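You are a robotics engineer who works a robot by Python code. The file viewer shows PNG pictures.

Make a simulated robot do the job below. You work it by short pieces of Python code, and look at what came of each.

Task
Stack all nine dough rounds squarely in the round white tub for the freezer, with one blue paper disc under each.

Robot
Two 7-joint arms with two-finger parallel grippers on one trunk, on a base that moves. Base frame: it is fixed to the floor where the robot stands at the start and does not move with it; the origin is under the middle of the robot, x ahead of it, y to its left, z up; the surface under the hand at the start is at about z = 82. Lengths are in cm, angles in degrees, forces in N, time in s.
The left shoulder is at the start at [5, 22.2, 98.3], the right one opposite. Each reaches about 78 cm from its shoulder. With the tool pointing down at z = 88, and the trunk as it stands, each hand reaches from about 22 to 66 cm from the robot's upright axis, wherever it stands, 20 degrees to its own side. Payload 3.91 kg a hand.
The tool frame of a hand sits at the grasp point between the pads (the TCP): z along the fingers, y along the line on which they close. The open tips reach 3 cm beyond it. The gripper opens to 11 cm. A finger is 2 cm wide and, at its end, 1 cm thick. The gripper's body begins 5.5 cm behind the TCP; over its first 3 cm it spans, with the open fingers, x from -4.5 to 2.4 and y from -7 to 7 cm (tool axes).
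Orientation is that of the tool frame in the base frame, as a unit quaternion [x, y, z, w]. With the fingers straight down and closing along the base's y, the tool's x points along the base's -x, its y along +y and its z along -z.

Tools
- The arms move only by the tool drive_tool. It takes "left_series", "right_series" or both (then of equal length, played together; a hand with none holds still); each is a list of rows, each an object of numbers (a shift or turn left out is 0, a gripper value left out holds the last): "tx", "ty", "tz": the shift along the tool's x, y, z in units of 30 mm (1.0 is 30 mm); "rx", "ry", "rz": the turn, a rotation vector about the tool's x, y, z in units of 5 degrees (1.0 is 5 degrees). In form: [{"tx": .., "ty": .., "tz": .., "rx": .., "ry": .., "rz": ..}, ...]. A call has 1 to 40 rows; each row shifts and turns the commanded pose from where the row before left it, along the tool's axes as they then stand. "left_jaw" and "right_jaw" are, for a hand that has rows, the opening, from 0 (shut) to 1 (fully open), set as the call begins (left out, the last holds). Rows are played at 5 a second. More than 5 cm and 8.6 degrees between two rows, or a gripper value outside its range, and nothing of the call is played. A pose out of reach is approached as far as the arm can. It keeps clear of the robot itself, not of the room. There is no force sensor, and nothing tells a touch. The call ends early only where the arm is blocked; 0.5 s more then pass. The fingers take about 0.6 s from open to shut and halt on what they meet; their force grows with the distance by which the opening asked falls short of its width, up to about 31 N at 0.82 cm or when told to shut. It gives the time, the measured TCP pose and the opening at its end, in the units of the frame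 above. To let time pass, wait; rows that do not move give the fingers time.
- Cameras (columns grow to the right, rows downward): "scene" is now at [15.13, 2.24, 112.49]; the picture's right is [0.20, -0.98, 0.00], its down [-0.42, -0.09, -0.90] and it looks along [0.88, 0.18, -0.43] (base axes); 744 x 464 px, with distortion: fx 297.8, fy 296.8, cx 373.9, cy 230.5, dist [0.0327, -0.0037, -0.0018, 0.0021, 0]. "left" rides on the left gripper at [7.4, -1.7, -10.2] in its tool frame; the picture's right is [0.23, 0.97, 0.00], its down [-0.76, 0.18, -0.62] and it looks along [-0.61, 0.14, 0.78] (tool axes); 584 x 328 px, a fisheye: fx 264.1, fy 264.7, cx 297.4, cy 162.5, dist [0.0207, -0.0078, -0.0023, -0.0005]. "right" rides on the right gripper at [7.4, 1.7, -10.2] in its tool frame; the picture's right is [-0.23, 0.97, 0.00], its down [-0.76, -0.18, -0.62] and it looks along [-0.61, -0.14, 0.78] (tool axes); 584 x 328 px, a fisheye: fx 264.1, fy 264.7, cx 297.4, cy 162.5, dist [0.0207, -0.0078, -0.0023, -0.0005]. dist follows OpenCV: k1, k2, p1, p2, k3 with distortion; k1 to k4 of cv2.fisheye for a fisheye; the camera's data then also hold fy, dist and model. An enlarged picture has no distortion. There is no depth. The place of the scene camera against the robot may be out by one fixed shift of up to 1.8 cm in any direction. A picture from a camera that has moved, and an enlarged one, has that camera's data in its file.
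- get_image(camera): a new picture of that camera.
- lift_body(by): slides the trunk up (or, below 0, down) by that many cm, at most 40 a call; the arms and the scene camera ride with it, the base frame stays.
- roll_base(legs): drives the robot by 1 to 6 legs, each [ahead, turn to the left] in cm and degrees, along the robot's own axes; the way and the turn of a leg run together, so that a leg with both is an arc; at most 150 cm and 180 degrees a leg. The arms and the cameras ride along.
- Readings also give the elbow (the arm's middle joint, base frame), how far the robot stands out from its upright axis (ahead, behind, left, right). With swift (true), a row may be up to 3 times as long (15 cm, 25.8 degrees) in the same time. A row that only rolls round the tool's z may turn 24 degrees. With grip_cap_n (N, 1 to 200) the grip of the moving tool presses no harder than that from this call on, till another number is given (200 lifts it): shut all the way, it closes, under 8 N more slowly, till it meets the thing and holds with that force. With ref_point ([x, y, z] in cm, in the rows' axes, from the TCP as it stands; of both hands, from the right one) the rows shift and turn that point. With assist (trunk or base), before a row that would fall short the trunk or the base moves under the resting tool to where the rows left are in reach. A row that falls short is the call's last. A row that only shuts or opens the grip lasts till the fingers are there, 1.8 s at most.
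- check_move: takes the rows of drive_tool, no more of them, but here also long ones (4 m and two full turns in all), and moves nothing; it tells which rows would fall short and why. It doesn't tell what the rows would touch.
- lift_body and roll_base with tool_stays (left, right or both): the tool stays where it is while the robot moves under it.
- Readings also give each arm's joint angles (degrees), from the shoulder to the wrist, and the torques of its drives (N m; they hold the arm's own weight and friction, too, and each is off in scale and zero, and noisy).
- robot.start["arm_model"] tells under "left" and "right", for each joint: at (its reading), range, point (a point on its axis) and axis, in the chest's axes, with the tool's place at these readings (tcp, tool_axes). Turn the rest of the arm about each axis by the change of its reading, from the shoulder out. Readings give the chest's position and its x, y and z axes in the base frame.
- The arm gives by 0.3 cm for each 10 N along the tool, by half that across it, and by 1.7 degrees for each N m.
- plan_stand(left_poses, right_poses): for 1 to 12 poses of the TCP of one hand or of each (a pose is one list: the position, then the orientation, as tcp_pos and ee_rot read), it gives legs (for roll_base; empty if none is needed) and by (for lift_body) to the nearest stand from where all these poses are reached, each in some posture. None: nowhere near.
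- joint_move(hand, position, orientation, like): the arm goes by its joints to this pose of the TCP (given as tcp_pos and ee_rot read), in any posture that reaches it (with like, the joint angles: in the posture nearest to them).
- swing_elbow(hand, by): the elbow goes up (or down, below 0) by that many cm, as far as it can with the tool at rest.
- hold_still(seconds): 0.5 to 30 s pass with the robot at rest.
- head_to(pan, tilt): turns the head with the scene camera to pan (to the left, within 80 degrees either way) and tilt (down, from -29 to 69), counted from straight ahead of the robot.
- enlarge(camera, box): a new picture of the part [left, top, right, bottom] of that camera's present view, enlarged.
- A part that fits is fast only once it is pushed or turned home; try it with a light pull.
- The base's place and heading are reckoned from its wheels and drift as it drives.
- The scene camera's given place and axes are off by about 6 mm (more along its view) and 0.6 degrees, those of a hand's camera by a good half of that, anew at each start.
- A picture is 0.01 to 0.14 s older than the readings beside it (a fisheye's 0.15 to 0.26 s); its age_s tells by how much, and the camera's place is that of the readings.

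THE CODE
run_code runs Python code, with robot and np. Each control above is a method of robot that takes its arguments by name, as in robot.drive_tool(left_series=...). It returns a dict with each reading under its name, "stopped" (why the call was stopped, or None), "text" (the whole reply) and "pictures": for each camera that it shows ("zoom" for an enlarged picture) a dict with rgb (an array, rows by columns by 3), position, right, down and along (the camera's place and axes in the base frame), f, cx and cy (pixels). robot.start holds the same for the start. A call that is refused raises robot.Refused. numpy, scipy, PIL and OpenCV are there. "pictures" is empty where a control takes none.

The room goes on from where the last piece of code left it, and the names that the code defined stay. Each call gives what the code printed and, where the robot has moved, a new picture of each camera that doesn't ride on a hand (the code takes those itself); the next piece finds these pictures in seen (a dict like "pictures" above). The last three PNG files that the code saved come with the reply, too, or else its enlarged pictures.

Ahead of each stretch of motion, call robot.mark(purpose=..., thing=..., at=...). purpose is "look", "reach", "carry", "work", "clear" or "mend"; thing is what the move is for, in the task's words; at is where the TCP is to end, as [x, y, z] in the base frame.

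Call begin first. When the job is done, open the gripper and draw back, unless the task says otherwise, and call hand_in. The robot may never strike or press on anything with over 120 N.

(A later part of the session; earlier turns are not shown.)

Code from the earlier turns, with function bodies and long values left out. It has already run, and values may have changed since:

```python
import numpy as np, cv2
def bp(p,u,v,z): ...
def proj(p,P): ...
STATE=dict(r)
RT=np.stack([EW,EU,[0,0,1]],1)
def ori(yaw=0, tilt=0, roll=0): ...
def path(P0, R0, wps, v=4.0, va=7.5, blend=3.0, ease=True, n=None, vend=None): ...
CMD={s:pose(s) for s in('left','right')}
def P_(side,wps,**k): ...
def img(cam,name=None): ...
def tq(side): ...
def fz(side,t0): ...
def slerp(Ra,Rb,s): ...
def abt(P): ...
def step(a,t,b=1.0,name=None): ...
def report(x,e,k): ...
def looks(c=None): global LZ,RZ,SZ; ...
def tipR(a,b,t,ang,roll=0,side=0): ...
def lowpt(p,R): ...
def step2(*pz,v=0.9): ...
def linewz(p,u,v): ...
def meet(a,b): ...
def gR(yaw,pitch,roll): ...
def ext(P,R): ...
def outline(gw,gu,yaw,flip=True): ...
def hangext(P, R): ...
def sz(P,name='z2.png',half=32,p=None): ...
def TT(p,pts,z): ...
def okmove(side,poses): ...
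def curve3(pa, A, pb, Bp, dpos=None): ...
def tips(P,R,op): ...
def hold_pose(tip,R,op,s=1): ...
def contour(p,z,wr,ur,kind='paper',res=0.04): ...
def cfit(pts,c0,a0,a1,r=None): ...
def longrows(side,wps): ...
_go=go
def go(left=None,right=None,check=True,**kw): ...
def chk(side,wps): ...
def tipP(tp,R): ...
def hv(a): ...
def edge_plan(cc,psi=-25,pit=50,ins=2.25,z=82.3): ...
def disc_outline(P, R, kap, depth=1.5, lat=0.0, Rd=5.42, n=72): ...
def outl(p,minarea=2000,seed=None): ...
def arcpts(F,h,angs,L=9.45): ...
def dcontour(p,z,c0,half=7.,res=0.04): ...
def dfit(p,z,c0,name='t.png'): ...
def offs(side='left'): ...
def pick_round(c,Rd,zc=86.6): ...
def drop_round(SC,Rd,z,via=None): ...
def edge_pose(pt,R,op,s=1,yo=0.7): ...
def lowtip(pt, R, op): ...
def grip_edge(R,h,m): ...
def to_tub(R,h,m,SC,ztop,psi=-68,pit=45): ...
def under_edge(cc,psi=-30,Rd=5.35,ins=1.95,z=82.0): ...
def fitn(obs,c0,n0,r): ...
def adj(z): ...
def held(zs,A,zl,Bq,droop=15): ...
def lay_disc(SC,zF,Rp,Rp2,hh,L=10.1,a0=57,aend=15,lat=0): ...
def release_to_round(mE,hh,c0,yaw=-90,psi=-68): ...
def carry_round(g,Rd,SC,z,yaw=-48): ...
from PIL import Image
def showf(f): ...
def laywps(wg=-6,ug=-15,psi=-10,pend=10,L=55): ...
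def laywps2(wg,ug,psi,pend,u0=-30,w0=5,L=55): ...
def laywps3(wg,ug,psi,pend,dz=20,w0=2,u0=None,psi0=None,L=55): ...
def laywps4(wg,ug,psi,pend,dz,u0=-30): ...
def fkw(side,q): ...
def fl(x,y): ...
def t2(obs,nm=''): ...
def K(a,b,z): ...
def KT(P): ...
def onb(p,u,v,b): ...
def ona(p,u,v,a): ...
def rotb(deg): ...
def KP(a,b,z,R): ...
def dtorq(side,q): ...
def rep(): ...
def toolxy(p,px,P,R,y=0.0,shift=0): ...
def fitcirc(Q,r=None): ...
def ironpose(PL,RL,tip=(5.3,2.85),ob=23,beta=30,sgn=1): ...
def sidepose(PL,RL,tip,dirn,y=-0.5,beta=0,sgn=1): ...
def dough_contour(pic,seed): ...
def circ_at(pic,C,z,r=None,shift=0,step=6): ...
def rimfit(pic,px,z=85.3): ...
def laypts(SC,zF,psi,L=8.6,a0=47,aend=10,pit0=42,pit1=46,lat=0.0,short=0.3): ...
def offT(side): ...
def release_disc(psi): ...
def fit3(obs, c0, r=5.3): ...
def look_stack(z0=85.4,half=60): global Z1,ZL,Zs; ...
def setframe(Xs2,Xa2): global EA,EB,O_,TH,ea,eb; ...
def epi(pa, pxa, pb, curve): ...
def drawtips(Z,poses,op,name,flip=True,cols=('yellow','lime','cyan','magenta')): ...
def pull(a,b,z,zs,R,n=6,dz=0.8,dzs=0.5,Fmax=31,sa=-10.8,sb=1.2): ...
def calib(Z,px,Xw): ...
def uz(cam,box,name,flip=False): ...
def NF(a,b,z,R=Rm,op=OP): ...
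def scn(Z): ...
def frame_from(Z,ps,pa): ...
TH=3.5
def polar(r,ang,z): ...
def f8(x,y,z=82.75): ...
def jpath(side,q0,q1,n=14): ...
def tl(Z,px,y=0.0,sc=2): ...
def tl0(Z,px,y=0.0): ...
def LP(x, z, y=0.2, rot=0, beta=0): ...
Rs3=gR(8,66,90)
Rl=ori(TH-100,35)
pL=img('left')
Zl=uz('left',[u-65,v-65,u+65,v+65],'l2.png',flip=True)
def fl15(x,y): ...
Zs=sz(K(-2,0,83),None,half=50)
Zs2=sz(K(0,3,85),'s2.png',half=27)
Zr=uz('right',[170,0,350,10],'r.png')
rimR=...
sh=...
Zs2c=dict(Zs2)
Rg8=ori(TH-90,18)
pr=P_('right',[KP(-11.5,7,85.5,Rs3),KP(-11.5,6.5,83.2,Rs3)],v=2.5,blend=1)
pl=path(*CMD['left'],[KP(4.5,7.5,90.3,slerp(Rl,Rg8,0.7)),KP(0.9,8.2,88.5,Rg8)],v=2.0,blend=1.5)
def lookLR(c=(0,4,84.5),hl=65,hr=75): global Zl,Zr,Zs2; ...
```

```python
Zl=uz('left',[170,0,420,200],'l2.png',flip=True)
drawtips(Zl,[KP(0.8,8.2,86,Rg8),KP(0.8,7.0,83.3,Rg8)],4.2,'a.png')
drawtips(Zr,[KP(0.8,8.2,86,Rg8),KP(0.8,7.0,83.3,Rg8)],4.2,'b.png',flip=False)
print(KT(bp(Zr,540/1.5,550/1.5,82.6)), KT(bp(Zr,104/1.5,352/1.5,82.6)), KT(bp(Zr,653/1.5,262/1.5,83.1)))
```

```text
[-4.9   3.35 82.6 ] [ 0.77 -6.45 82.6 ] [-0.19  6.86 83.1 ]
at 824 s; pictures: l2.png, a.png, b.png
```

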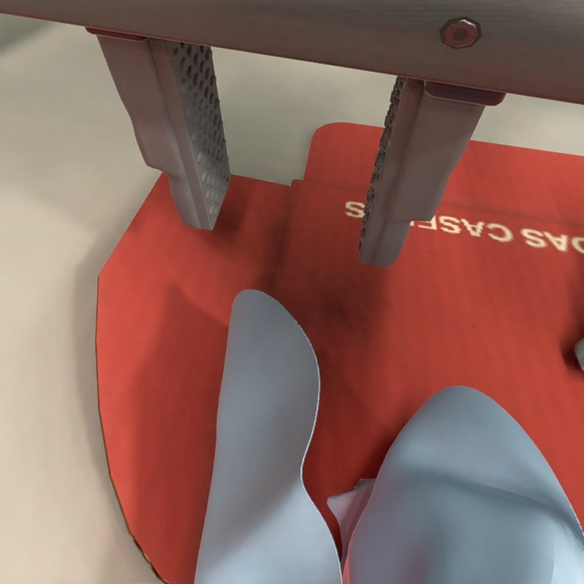

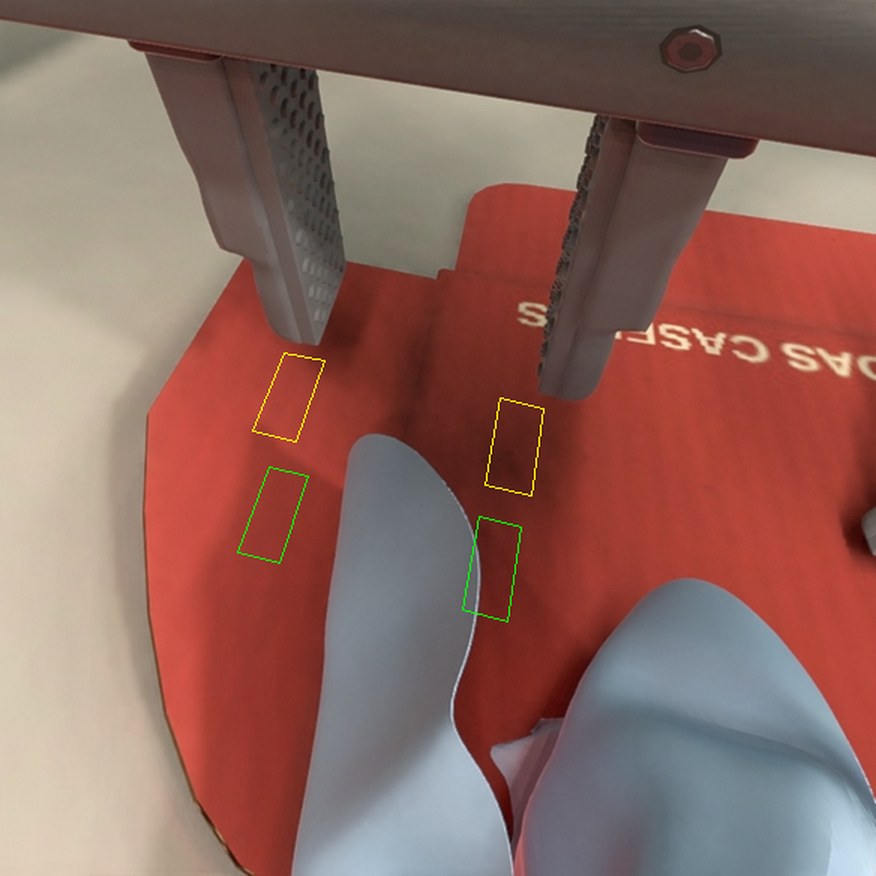

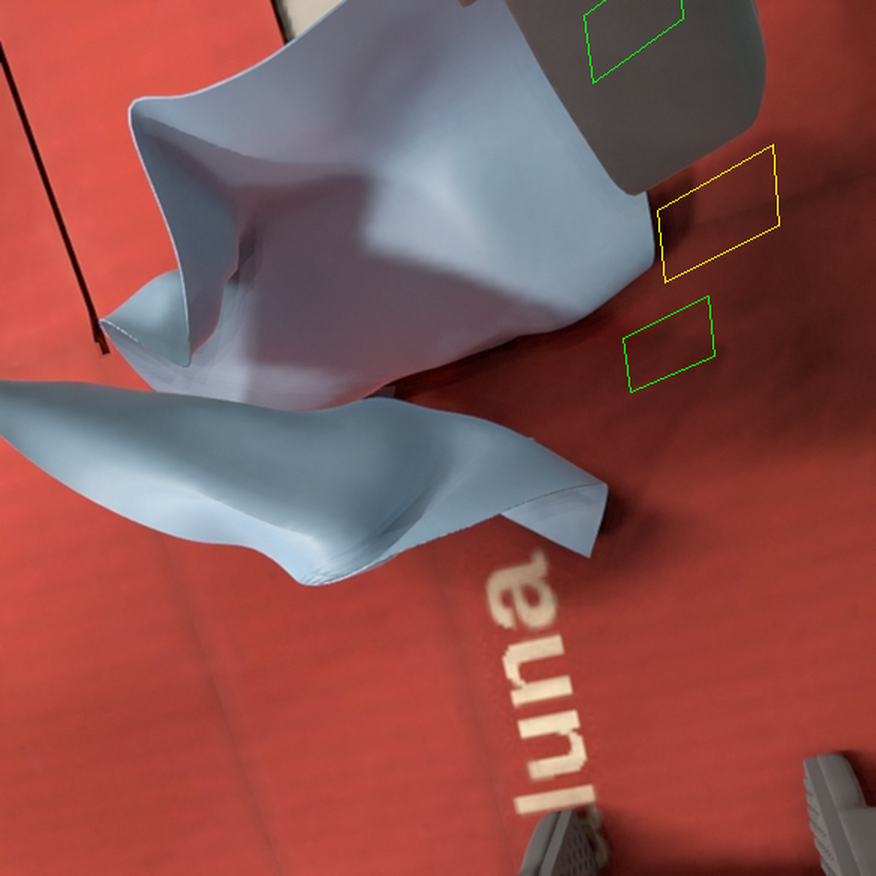

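```python
go(left=P_('left',[KP(0.9,8.3,84.6,Rg8),KP(0.9,6.8,83.2,Rg8)],v=1.2,blend=0.8),quiet=True); rep()
def lookLR(c=(0,4,84.5),hl=90,hr=85):
    global Zl,Zr,Zs2
    pL=img('left'); u,v=proj(pL,K(*c))[0]
    def box(u,v,h): return [u-h,v-h,u+h,v+h] if v>h else [u-h,0,u+h,max(2*v,10)]
    Zl=uz('left',box(u,v,hl),'l2.png',flip=True); Image.open('l2.png').resize((876,876),Image.BICUBIC).save('l2.png')
    pR=img('right'); u,v=proj(pR,K(*c))[0]; h=hr+max(0,-v)
    Zr=uz('right',box(u,v,h),'r2.png'); Image.open('r2.png').resize((876,876),Image.BICUBIC).save('r2.png')
    Zs2=sz(K(*c),'s2.png',half=32)
lookLR((0,5,84.5),120,100)
```

```text
L tip [ 0.64  6.75 83.39] off [-0.26  0.06  0.19] w 4.23 F [-0.4 -0.1  1. ] | R off [-0.14 -0.07  1.64] F [ 1.5  0.9 18.2]
at 826 s; pictures: scene, l2.png, r2.png, s2.png
```

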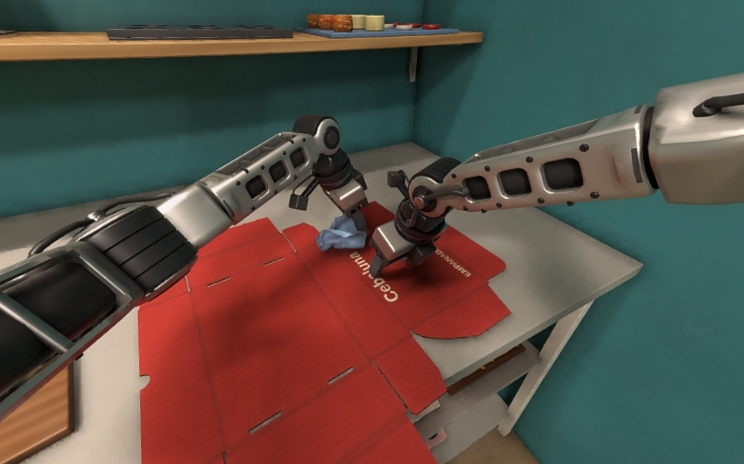

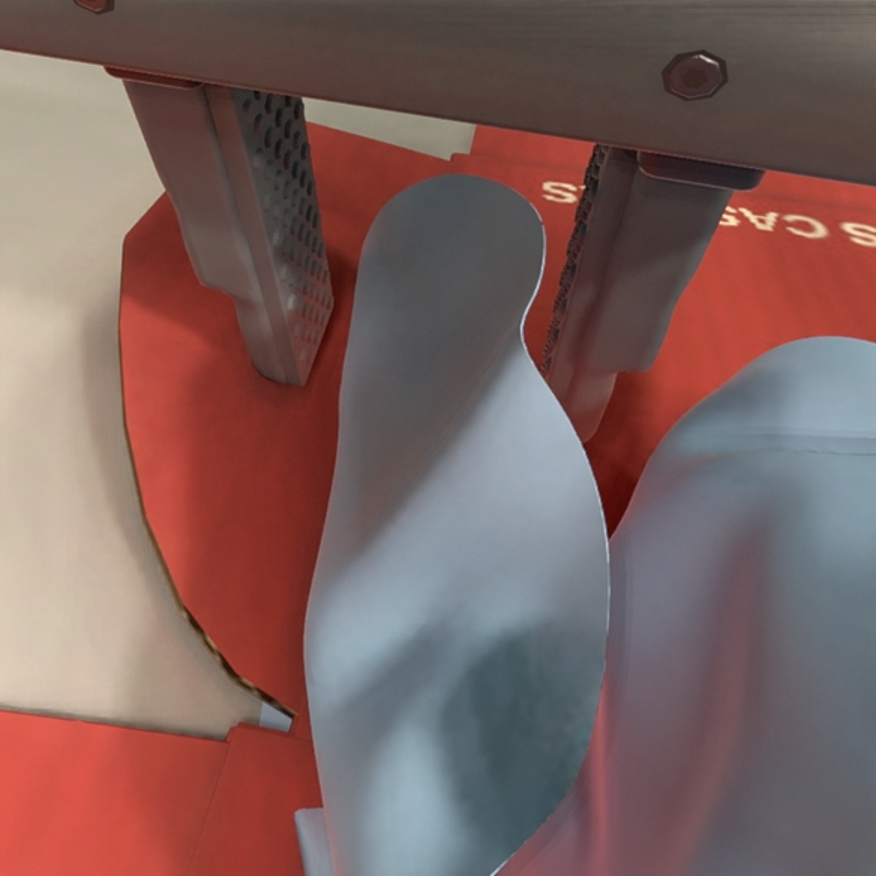

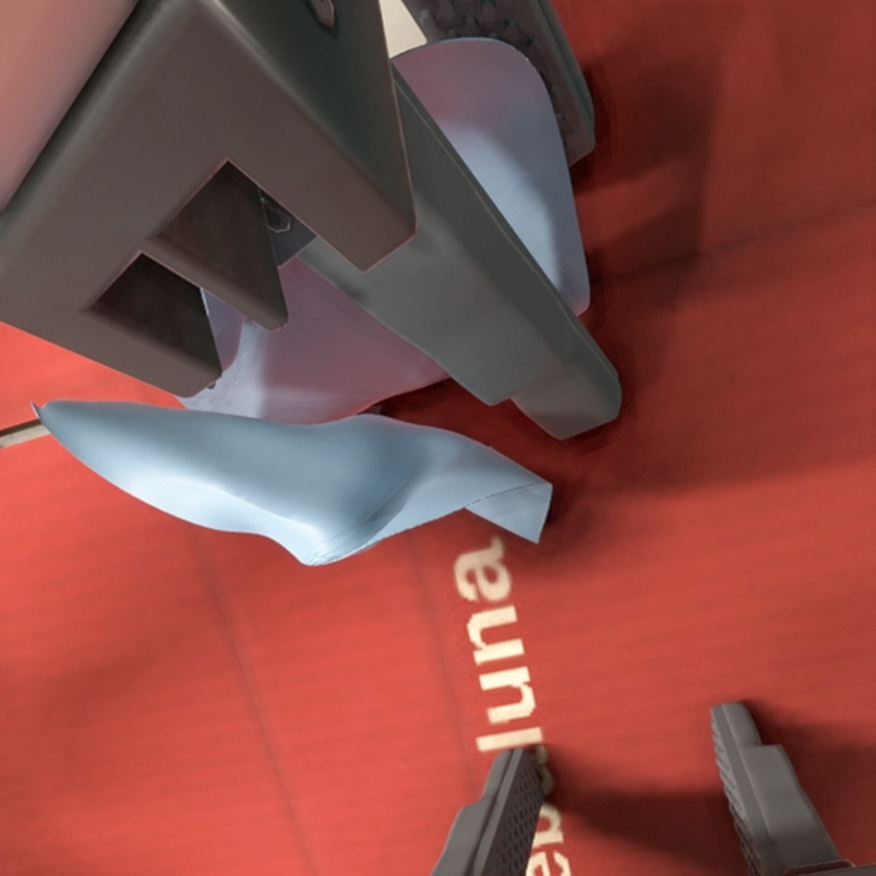

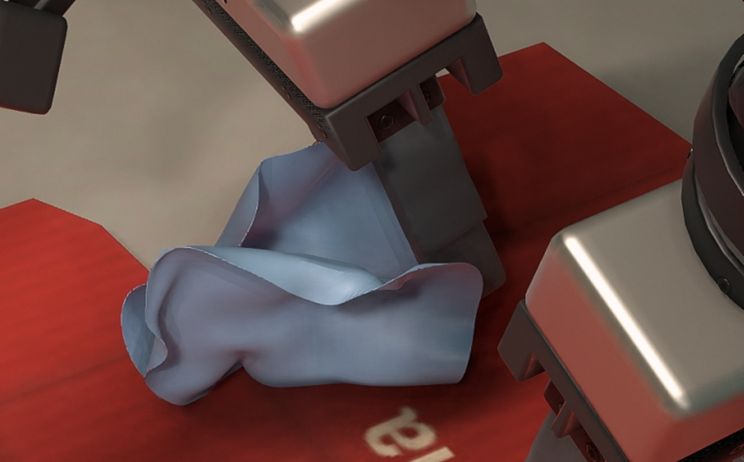

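```python
go(left=[CMD['left']],lj=0,cap=200,quiet=True); rep()
T0l=tq('left').copy()
_go(left=P_('left',[KP(3.3,6.2,83.5,Rg8)],v=0.6),quiet=True); rep()
lookLR((1,4,84),120,100)
```

```text
L tip [ 0.65  6.78 83.38] off [-0.25  0.01  0.18] w 0.17 F [ 0.3 -0.6  0.6] | R off [-0.12 -0.06  1.64] F [ 1.   1.2 19.1]
L tip [ 2.78  6.26 83.49] off [-0.49 -0.08 -0.01] w 0.17 F [-5.4 -0.1 -3.2] | R off [ 0.3  -0.08  1.71] F [ 6.3  0.5 18. ]
at 831 s; pictures: scene, l2.png, r2.png, s2.png
```

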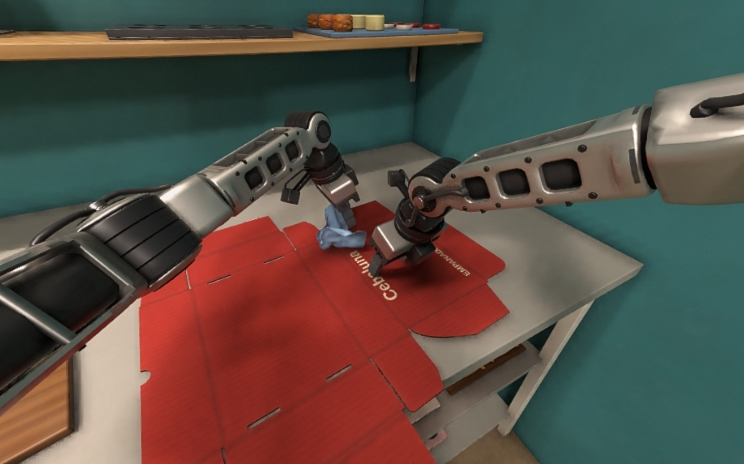

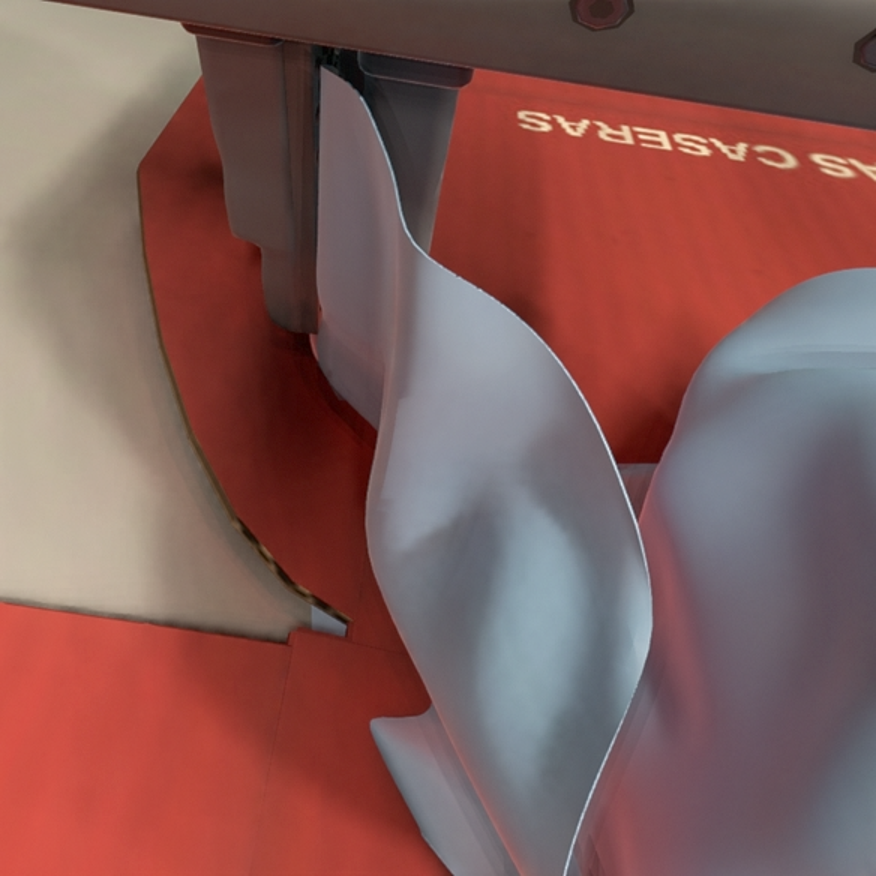

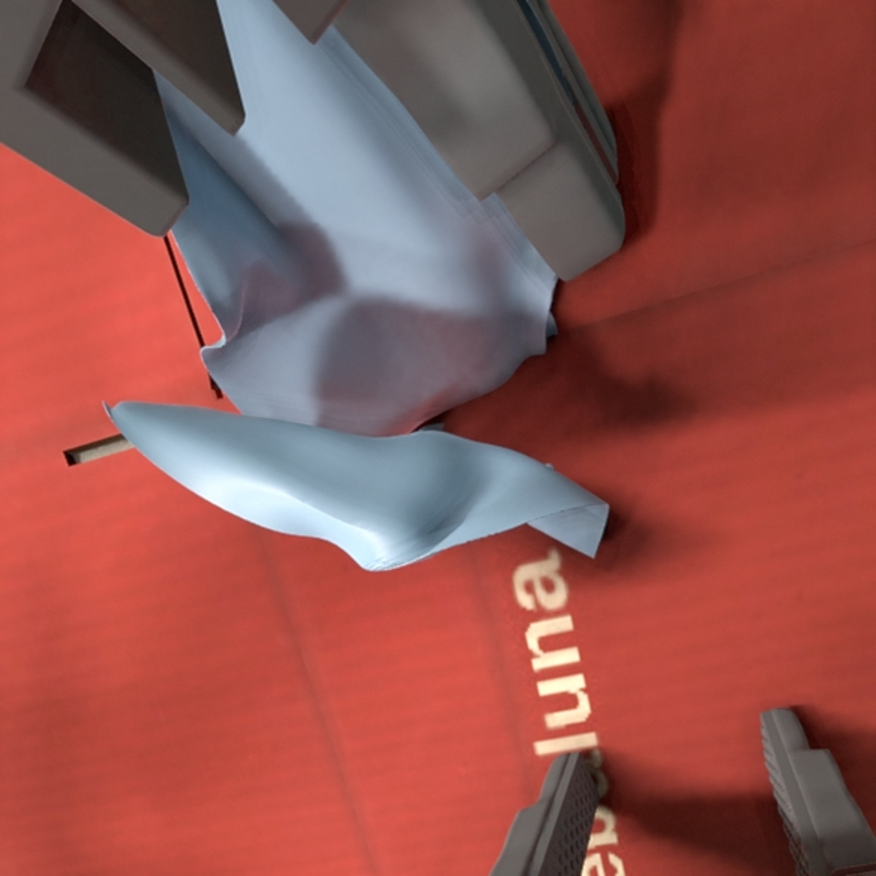

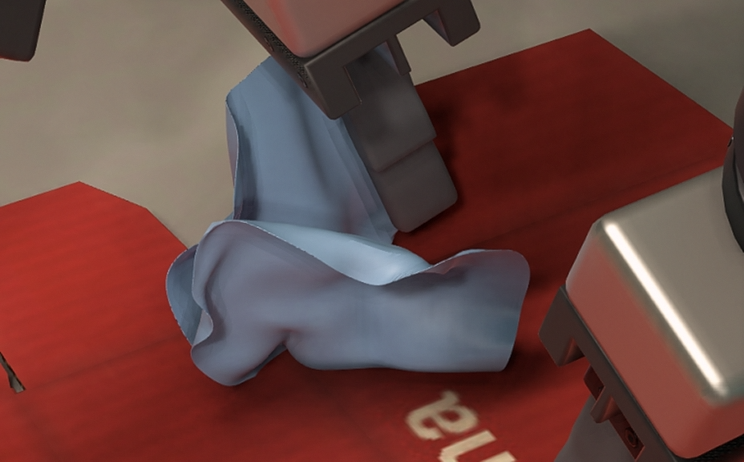

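```python
pR=img('right'); u,v=proj(pR,K(0.5,3.5,82.8))[0]; print(u,v)
Zr=uz('right',[u-50,0,u+50,10],'r2.png'); Image.open('r2.png').resize((876,876),Image.BICUBIC).save('r2.png')
pL=img('left'); u,v=proj(pL,K(1.2,3.5,82.8))[0]; print(u,v)
Zl=uz('left',[u-50,v-50,u+50,v+50],'l2.png',flip=True); Image.open('l2.png').resize((876,876),Image.BICUBIC).save('l2.png')
```

```text
226.57643081122083 -49.08162063265121
275.85894682317974 71.94835461036864
at 836 s; pictures: r2.png, l2.png
```

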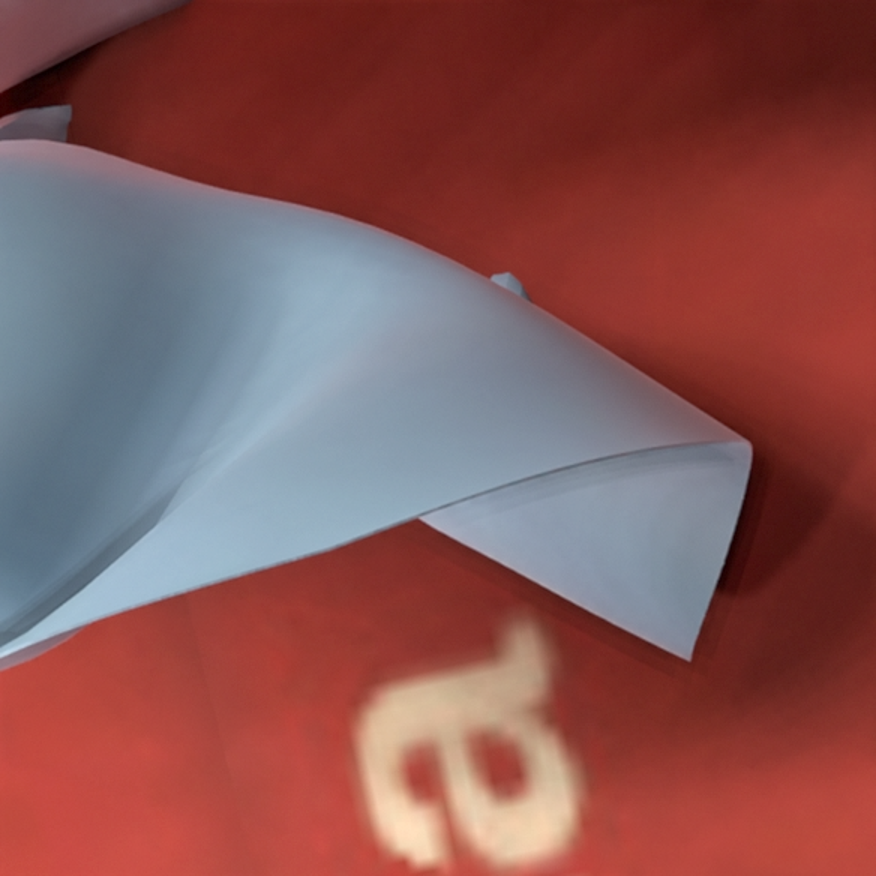

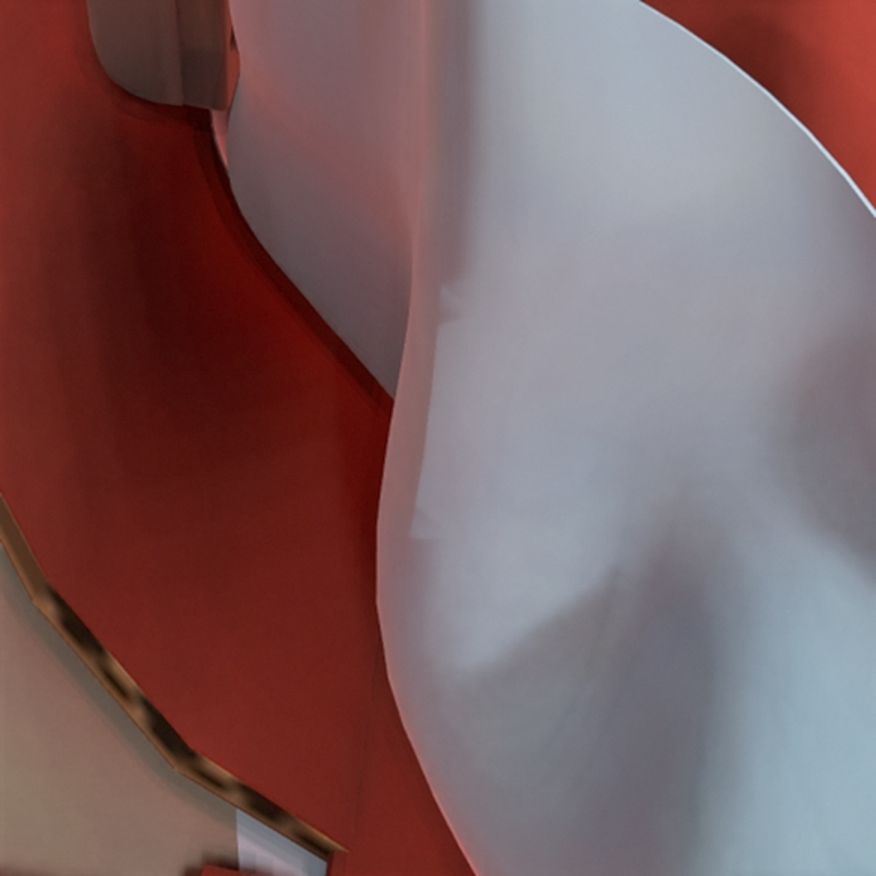

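```python
def pull(wps,lim=18,v=0.5):
    for w in wps:
        _go(left=P_('left',[w],v=v),quiet=True); rep()
        if np.linalg.norm(fz('left',T0l))>lim: print('force limit'); break
Rg8b=ori(TH-90,22)
pull([KP(4.0,5.0,83.5,Rg8),KP(4.8,4.0,83.5,Rg8b),KP(5.7,3.5,83.5,Rg8b)],lim=14)
lookLR((1.5,3,83.5),110,100)
```

```text
L tip [ 3.58  5.22 83.48] off [-0.4  -0.21 -0.03] w 0.17 F [-4.3 -3.4 -2.9] | R off [ 0.33 -0.06  1.72] F [ 8.6  1.3 16.8]
L tip [ 4.04  4.54 83.46] off [-0.68 -0.56 -0.05] w 0.17 F [-11.7  -6.2  -3.6] | R off [0.51 0.04 1.72] F [13.3  3.3 15.9]
L tip [ 4.69  4.16 83.35] off [-0.9  -0.68 -0.16] w 0.19 F [-19.5  -7.1  -4.5] | R off [0.73 0.16 1.62] F [18.9  6.2 16.6]
force limit
at 844 s; pictures: scene, l2.png, r2.png, s2.png
```

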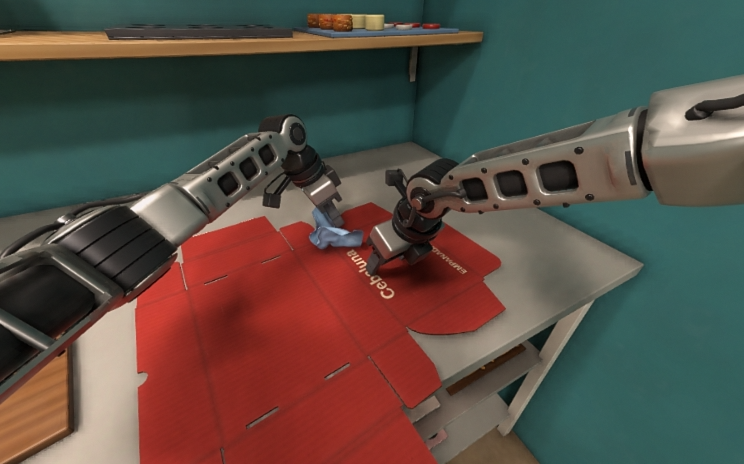

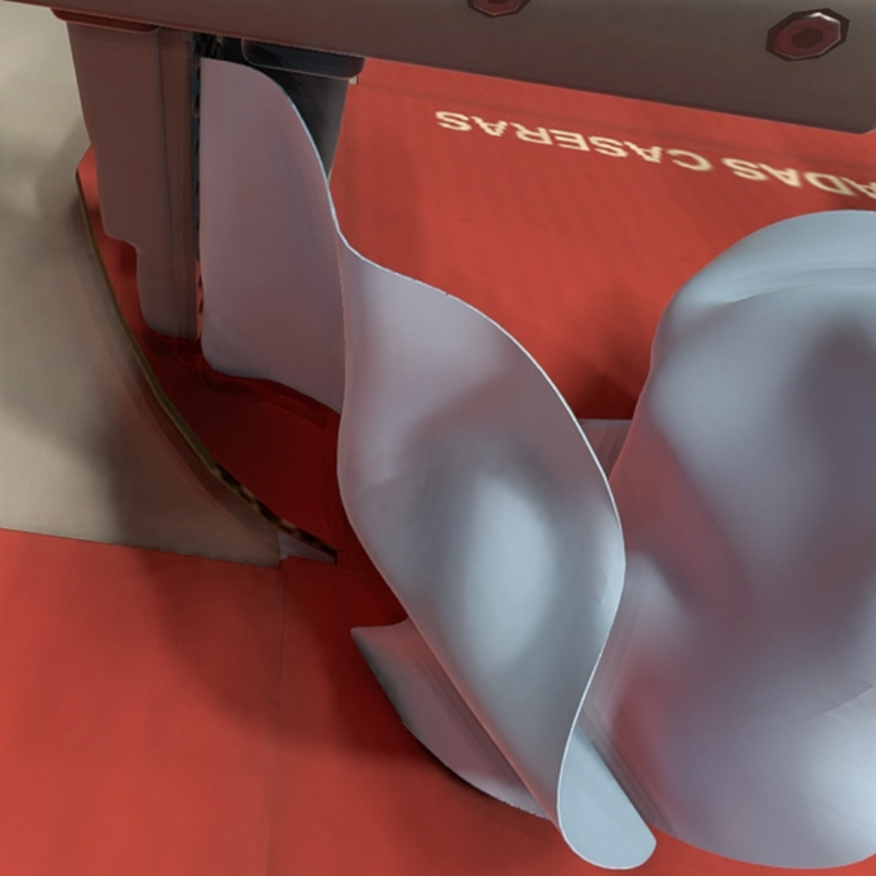

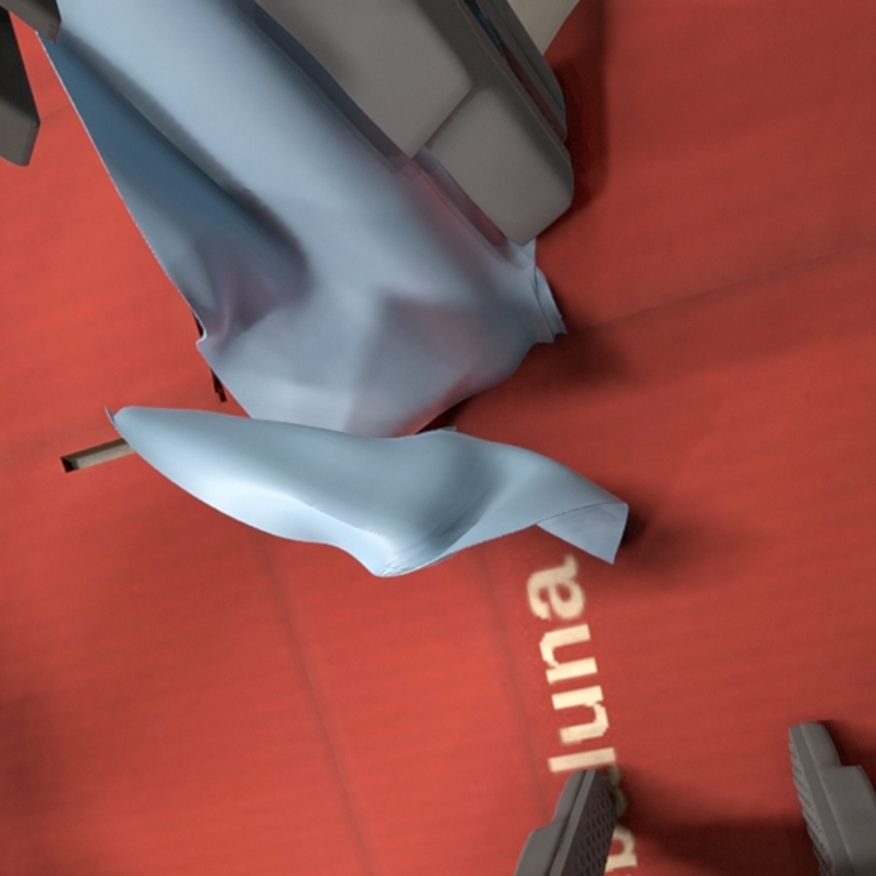

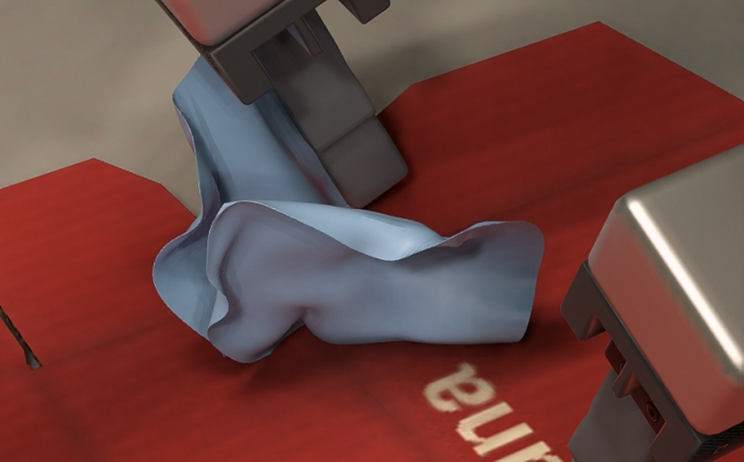

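```python
Rp=ori(TH-90,32)
for yaw,pit in [(30,45),(25,45),(25,50),(15,45),(35,40)]:
    Rr=gR(yaw,pit,90)
    pr=P_('right',[KP(-11.5,7.5,85.5,Rs3),KP(-2.0,8.6,85.0,Rr),KP(-1.8,8.4,79.5,Rr)],v=2.5,blend=1)
    print(yaw,pit,chk('right',pr)[:150], KT(KP(-1.8,8.4,83,Rr)[0]+Rr@np.array([7.4,1.7,-10.2])).round(1))
```

```text
30 45 every row is in reach [-4.7 11.8 97.6]
25 45 every row is in reach [-5.  11.5 97.6]
25 50 every row is in reach [-3.8 11.  97.9]
15 45 every row is in reach [-5.5 10.9 97.6]
35 40 right hand would fall short: row 10 (row 10: joint 4 at its end (1 is at the shoulder); short by 1.0 cm and 0.0 degrees; the last pose is in reach wit [-5.4 12.7 97.2]
at 844 s; pictures: scene
```

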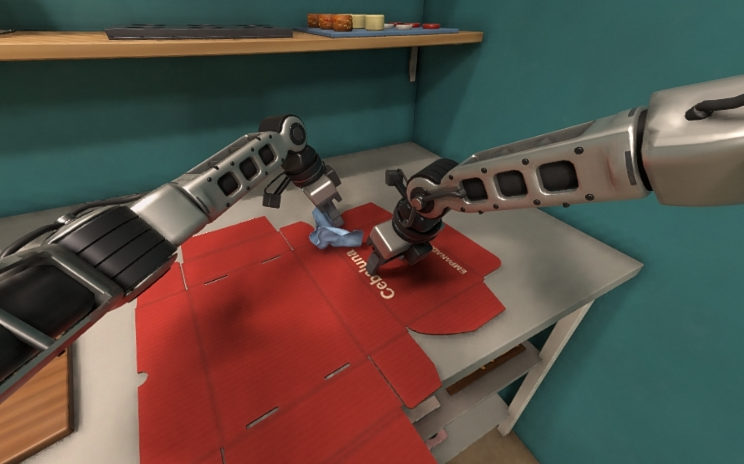

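```python
Rr=gR(22,47,90)
_go(left=P_('left',[KP(2.2,4.6,84.2,Rp)],v=0.9,va=4),quiet=True); rep()
go(right=P_('right',[KP(-11.3,7.5,85.3,Rs3),KP(-6,9.3,85.3,slerp(Rs3,Rr,0.6)),KP(-2.2,8.6,84.4,Rr)],v=2.2,blend=1),rj=0,quiet=True)
T0l=tq('left').copy(); T0r=tq('right').copy(); rep()
lookLR((0.5,4.5,83.5),110,80)
```

```text
L tip [ 2.11  4.57 84.28] off [-0.11  0.04  0.08] w 0.16 F [ 0.8 -3.8 -0.1] | R off [0.18 0.16 1.72] F [ 7.8  2.7 16.7]
L tip [ 2.16  4.74 84.16] off [-0.04 -0.14 -0.03] w 0.16 F [0. 0. 0.] | R off [-0.05  0.2   0.01] F [0. 0. 0.]
at 847 s; pictures: scene, l2.png, r2.png, s2.png
```

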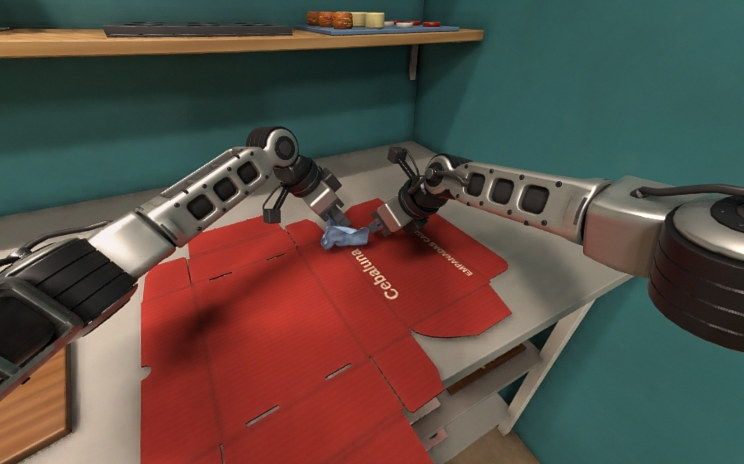

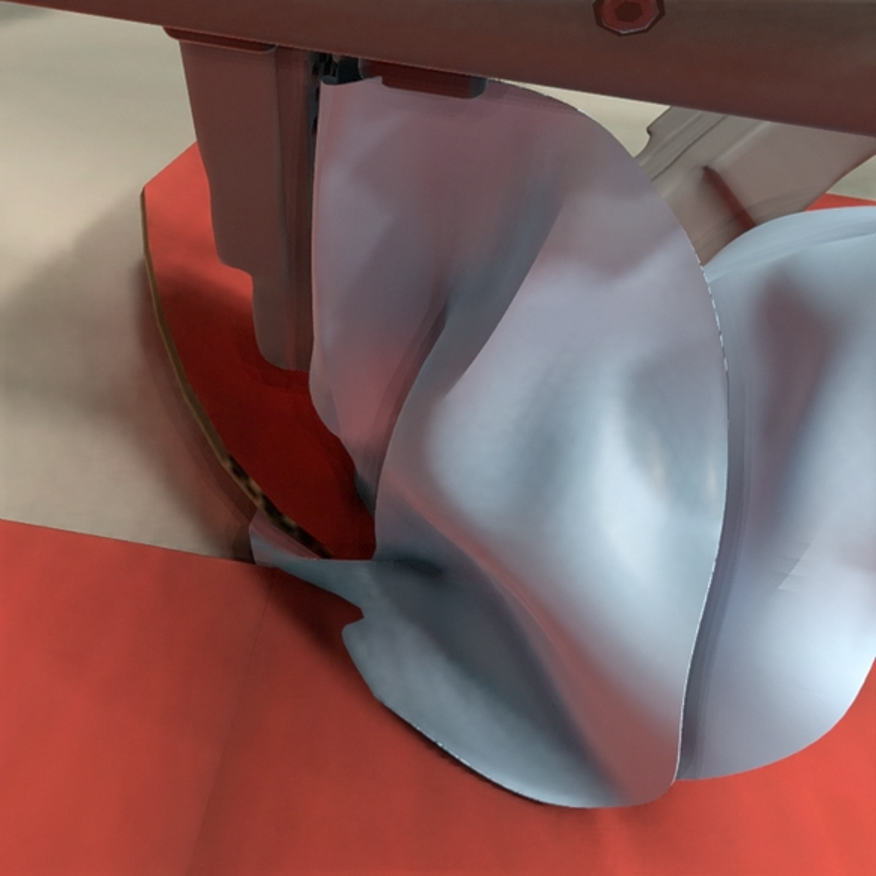

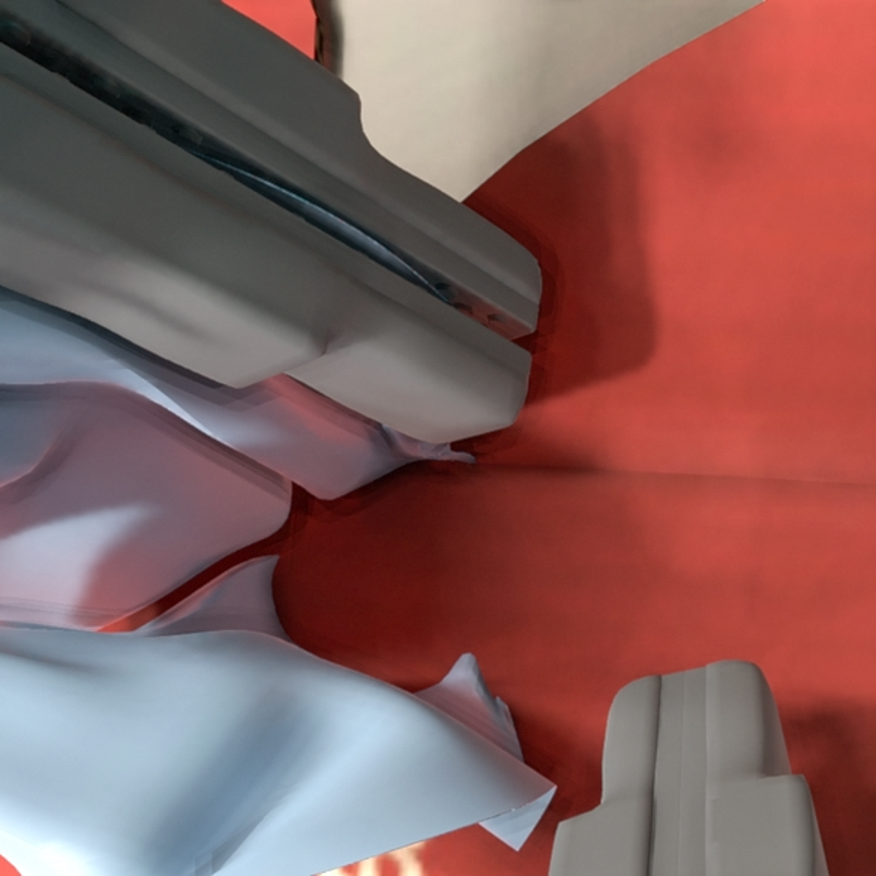

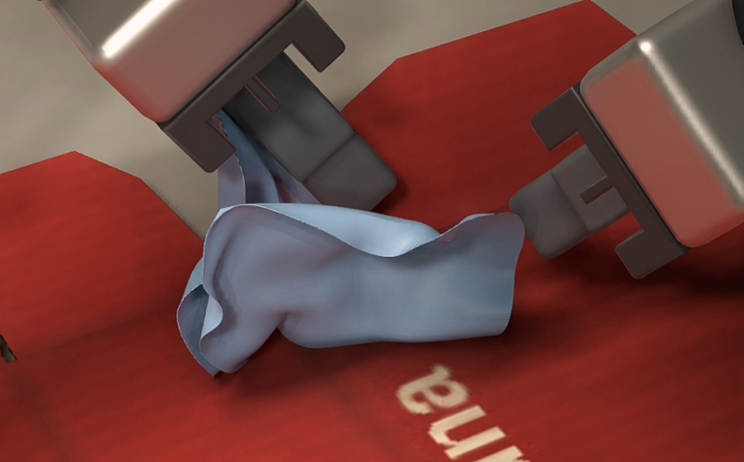

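```python
X=bp(Zr,420/1.5,470/1.5,82.7); print(KT(X)); pR=img('right'); u,v=proj(pR,X)[0]; print(u,v)
Zr2=uz('right',[u-40,max(v-40,0),u+40,v+min(40,v)],'r2.png'); Image.open('r2.png').resize((876,876),Image.BICUBIC).save('r2.png')
for nm,xy in dict(end=(475,460),m=(410,463),m2=(330,498),m3=(285,525),m4=(120,620),n9=(277,557),cr=(860,483),edge=(520,152)).items(): print(nm,KT(bp(Zr,xy[0]/1.5,xy[1]/1.5,82.7)).round(2))
X=bp(Zl,*fl15(310,560),82.7); print(KT(X)); pL=img('left'); u,v=proj(pL,X)[0]
Zl2=uz('left',[u-35,v-35,u+35,v+35],'l2.png',flip=True); Image.open('l2.png').resize((876,876),Image.BICUBIC).save('l2.png')
```

```text
[ 1.29  2.91 82.7 ]
234.74254052609473 70.62358225798297
end [ 1.53  3.75 82.7 ]
m [ 1.38  2.73 82.7 ]
m2 [ 0.72  1.54 82.7 ]
m3 [ 0.22  0.89 82.7 ]
m4 [-1.57 -1.59 82.7 ]
n9 [-0.29  0.85 82.7 ]
cr [ 1.76  9.51 82.7 ]
edge [ 6.31  3.6  82.7 ]
[ 1.33  0.7  82.7 ]
at 847 s; pictures: r2.png, l2.png
```

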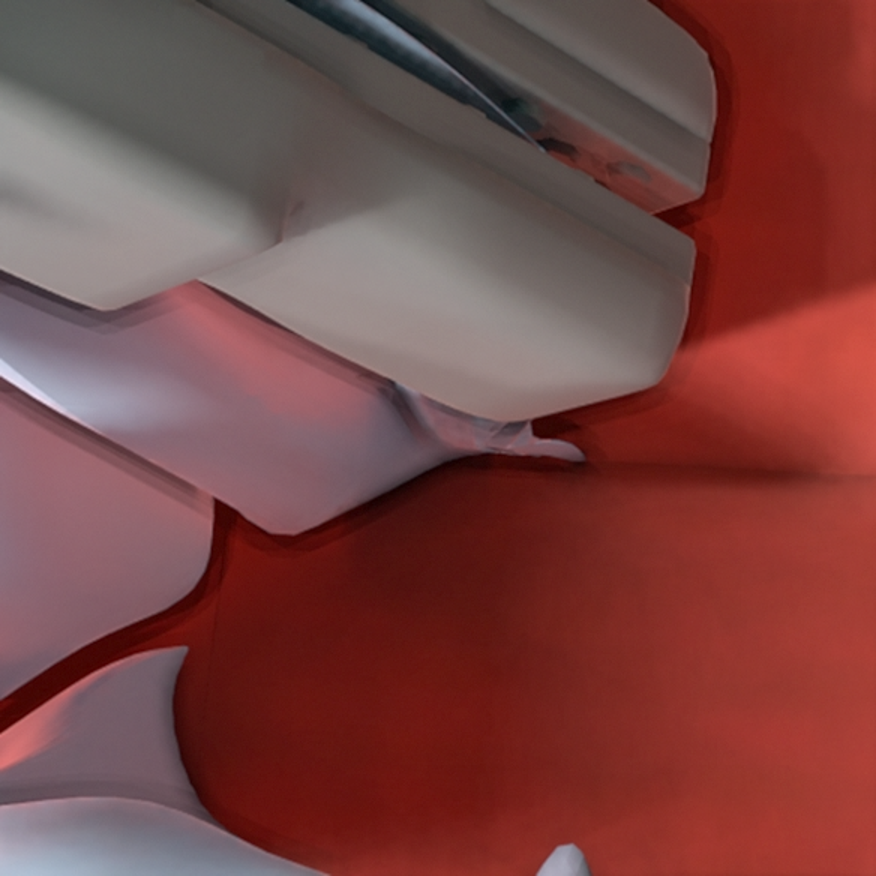

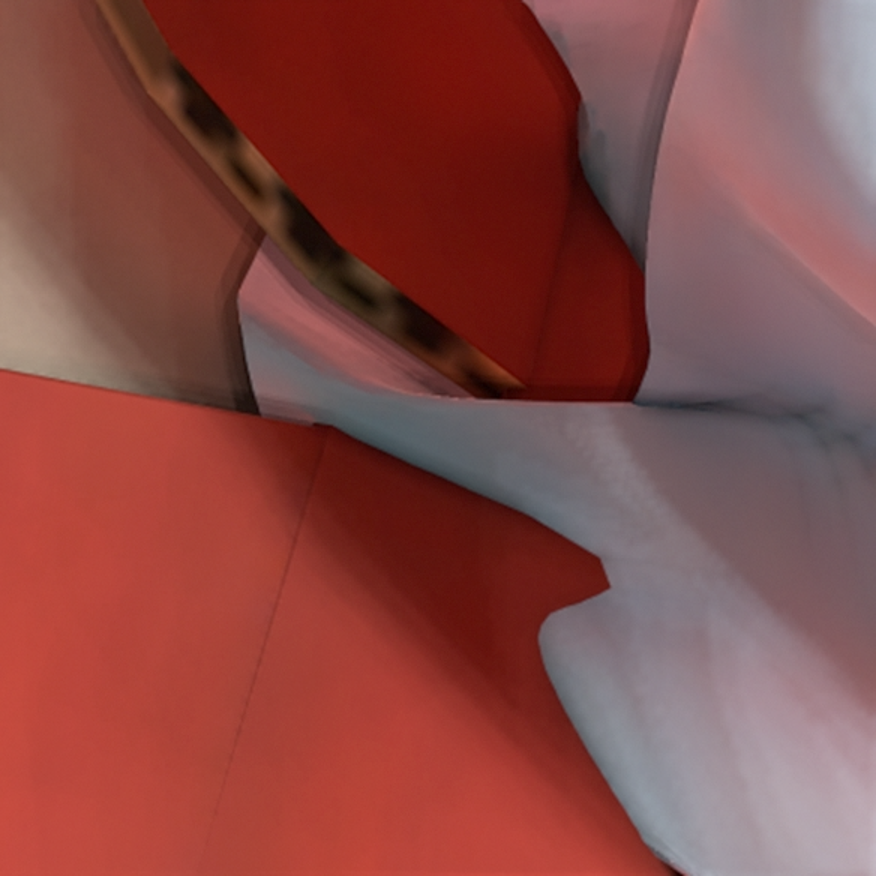

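```python
go(right=P_('right',[KP(0.0,7.6,83.6,Rr)],v=1.0),quiet=True)
T0r=tq('right').copy()
_go(right=P_('right',[KP(0.0,7.6,80.4,Rr)],v=0.7),quiet=True); rep()
T0l=tq('left').copy()
pull([KP(1.9,4.5,86.3,Rp),KP(1.8,4.5,87.3,Rp)],lim=14,v=0.6)
lookLR((1.0,3.0,84),100,75)
```

```text
L tip [ 1.99  4.54 84.35] off [-0.24  0.06  0.14] w 0.16 F [ 1.1 -1.7 -2.6] | R off [0.14 0.01 2.53] F [-3.6  2.  29.9]
L tip [ 1.55  4.67 85.38] off [-0.34 -0.18 -0.92] w 0.16 F [  2.4  -6.5 -17.1] | R off [0.44 0.05 2.38] F [-1.   2.7 30.6]
force limit
at 852 s; pictures: scene, l2.png, r2.png, s2.png
```

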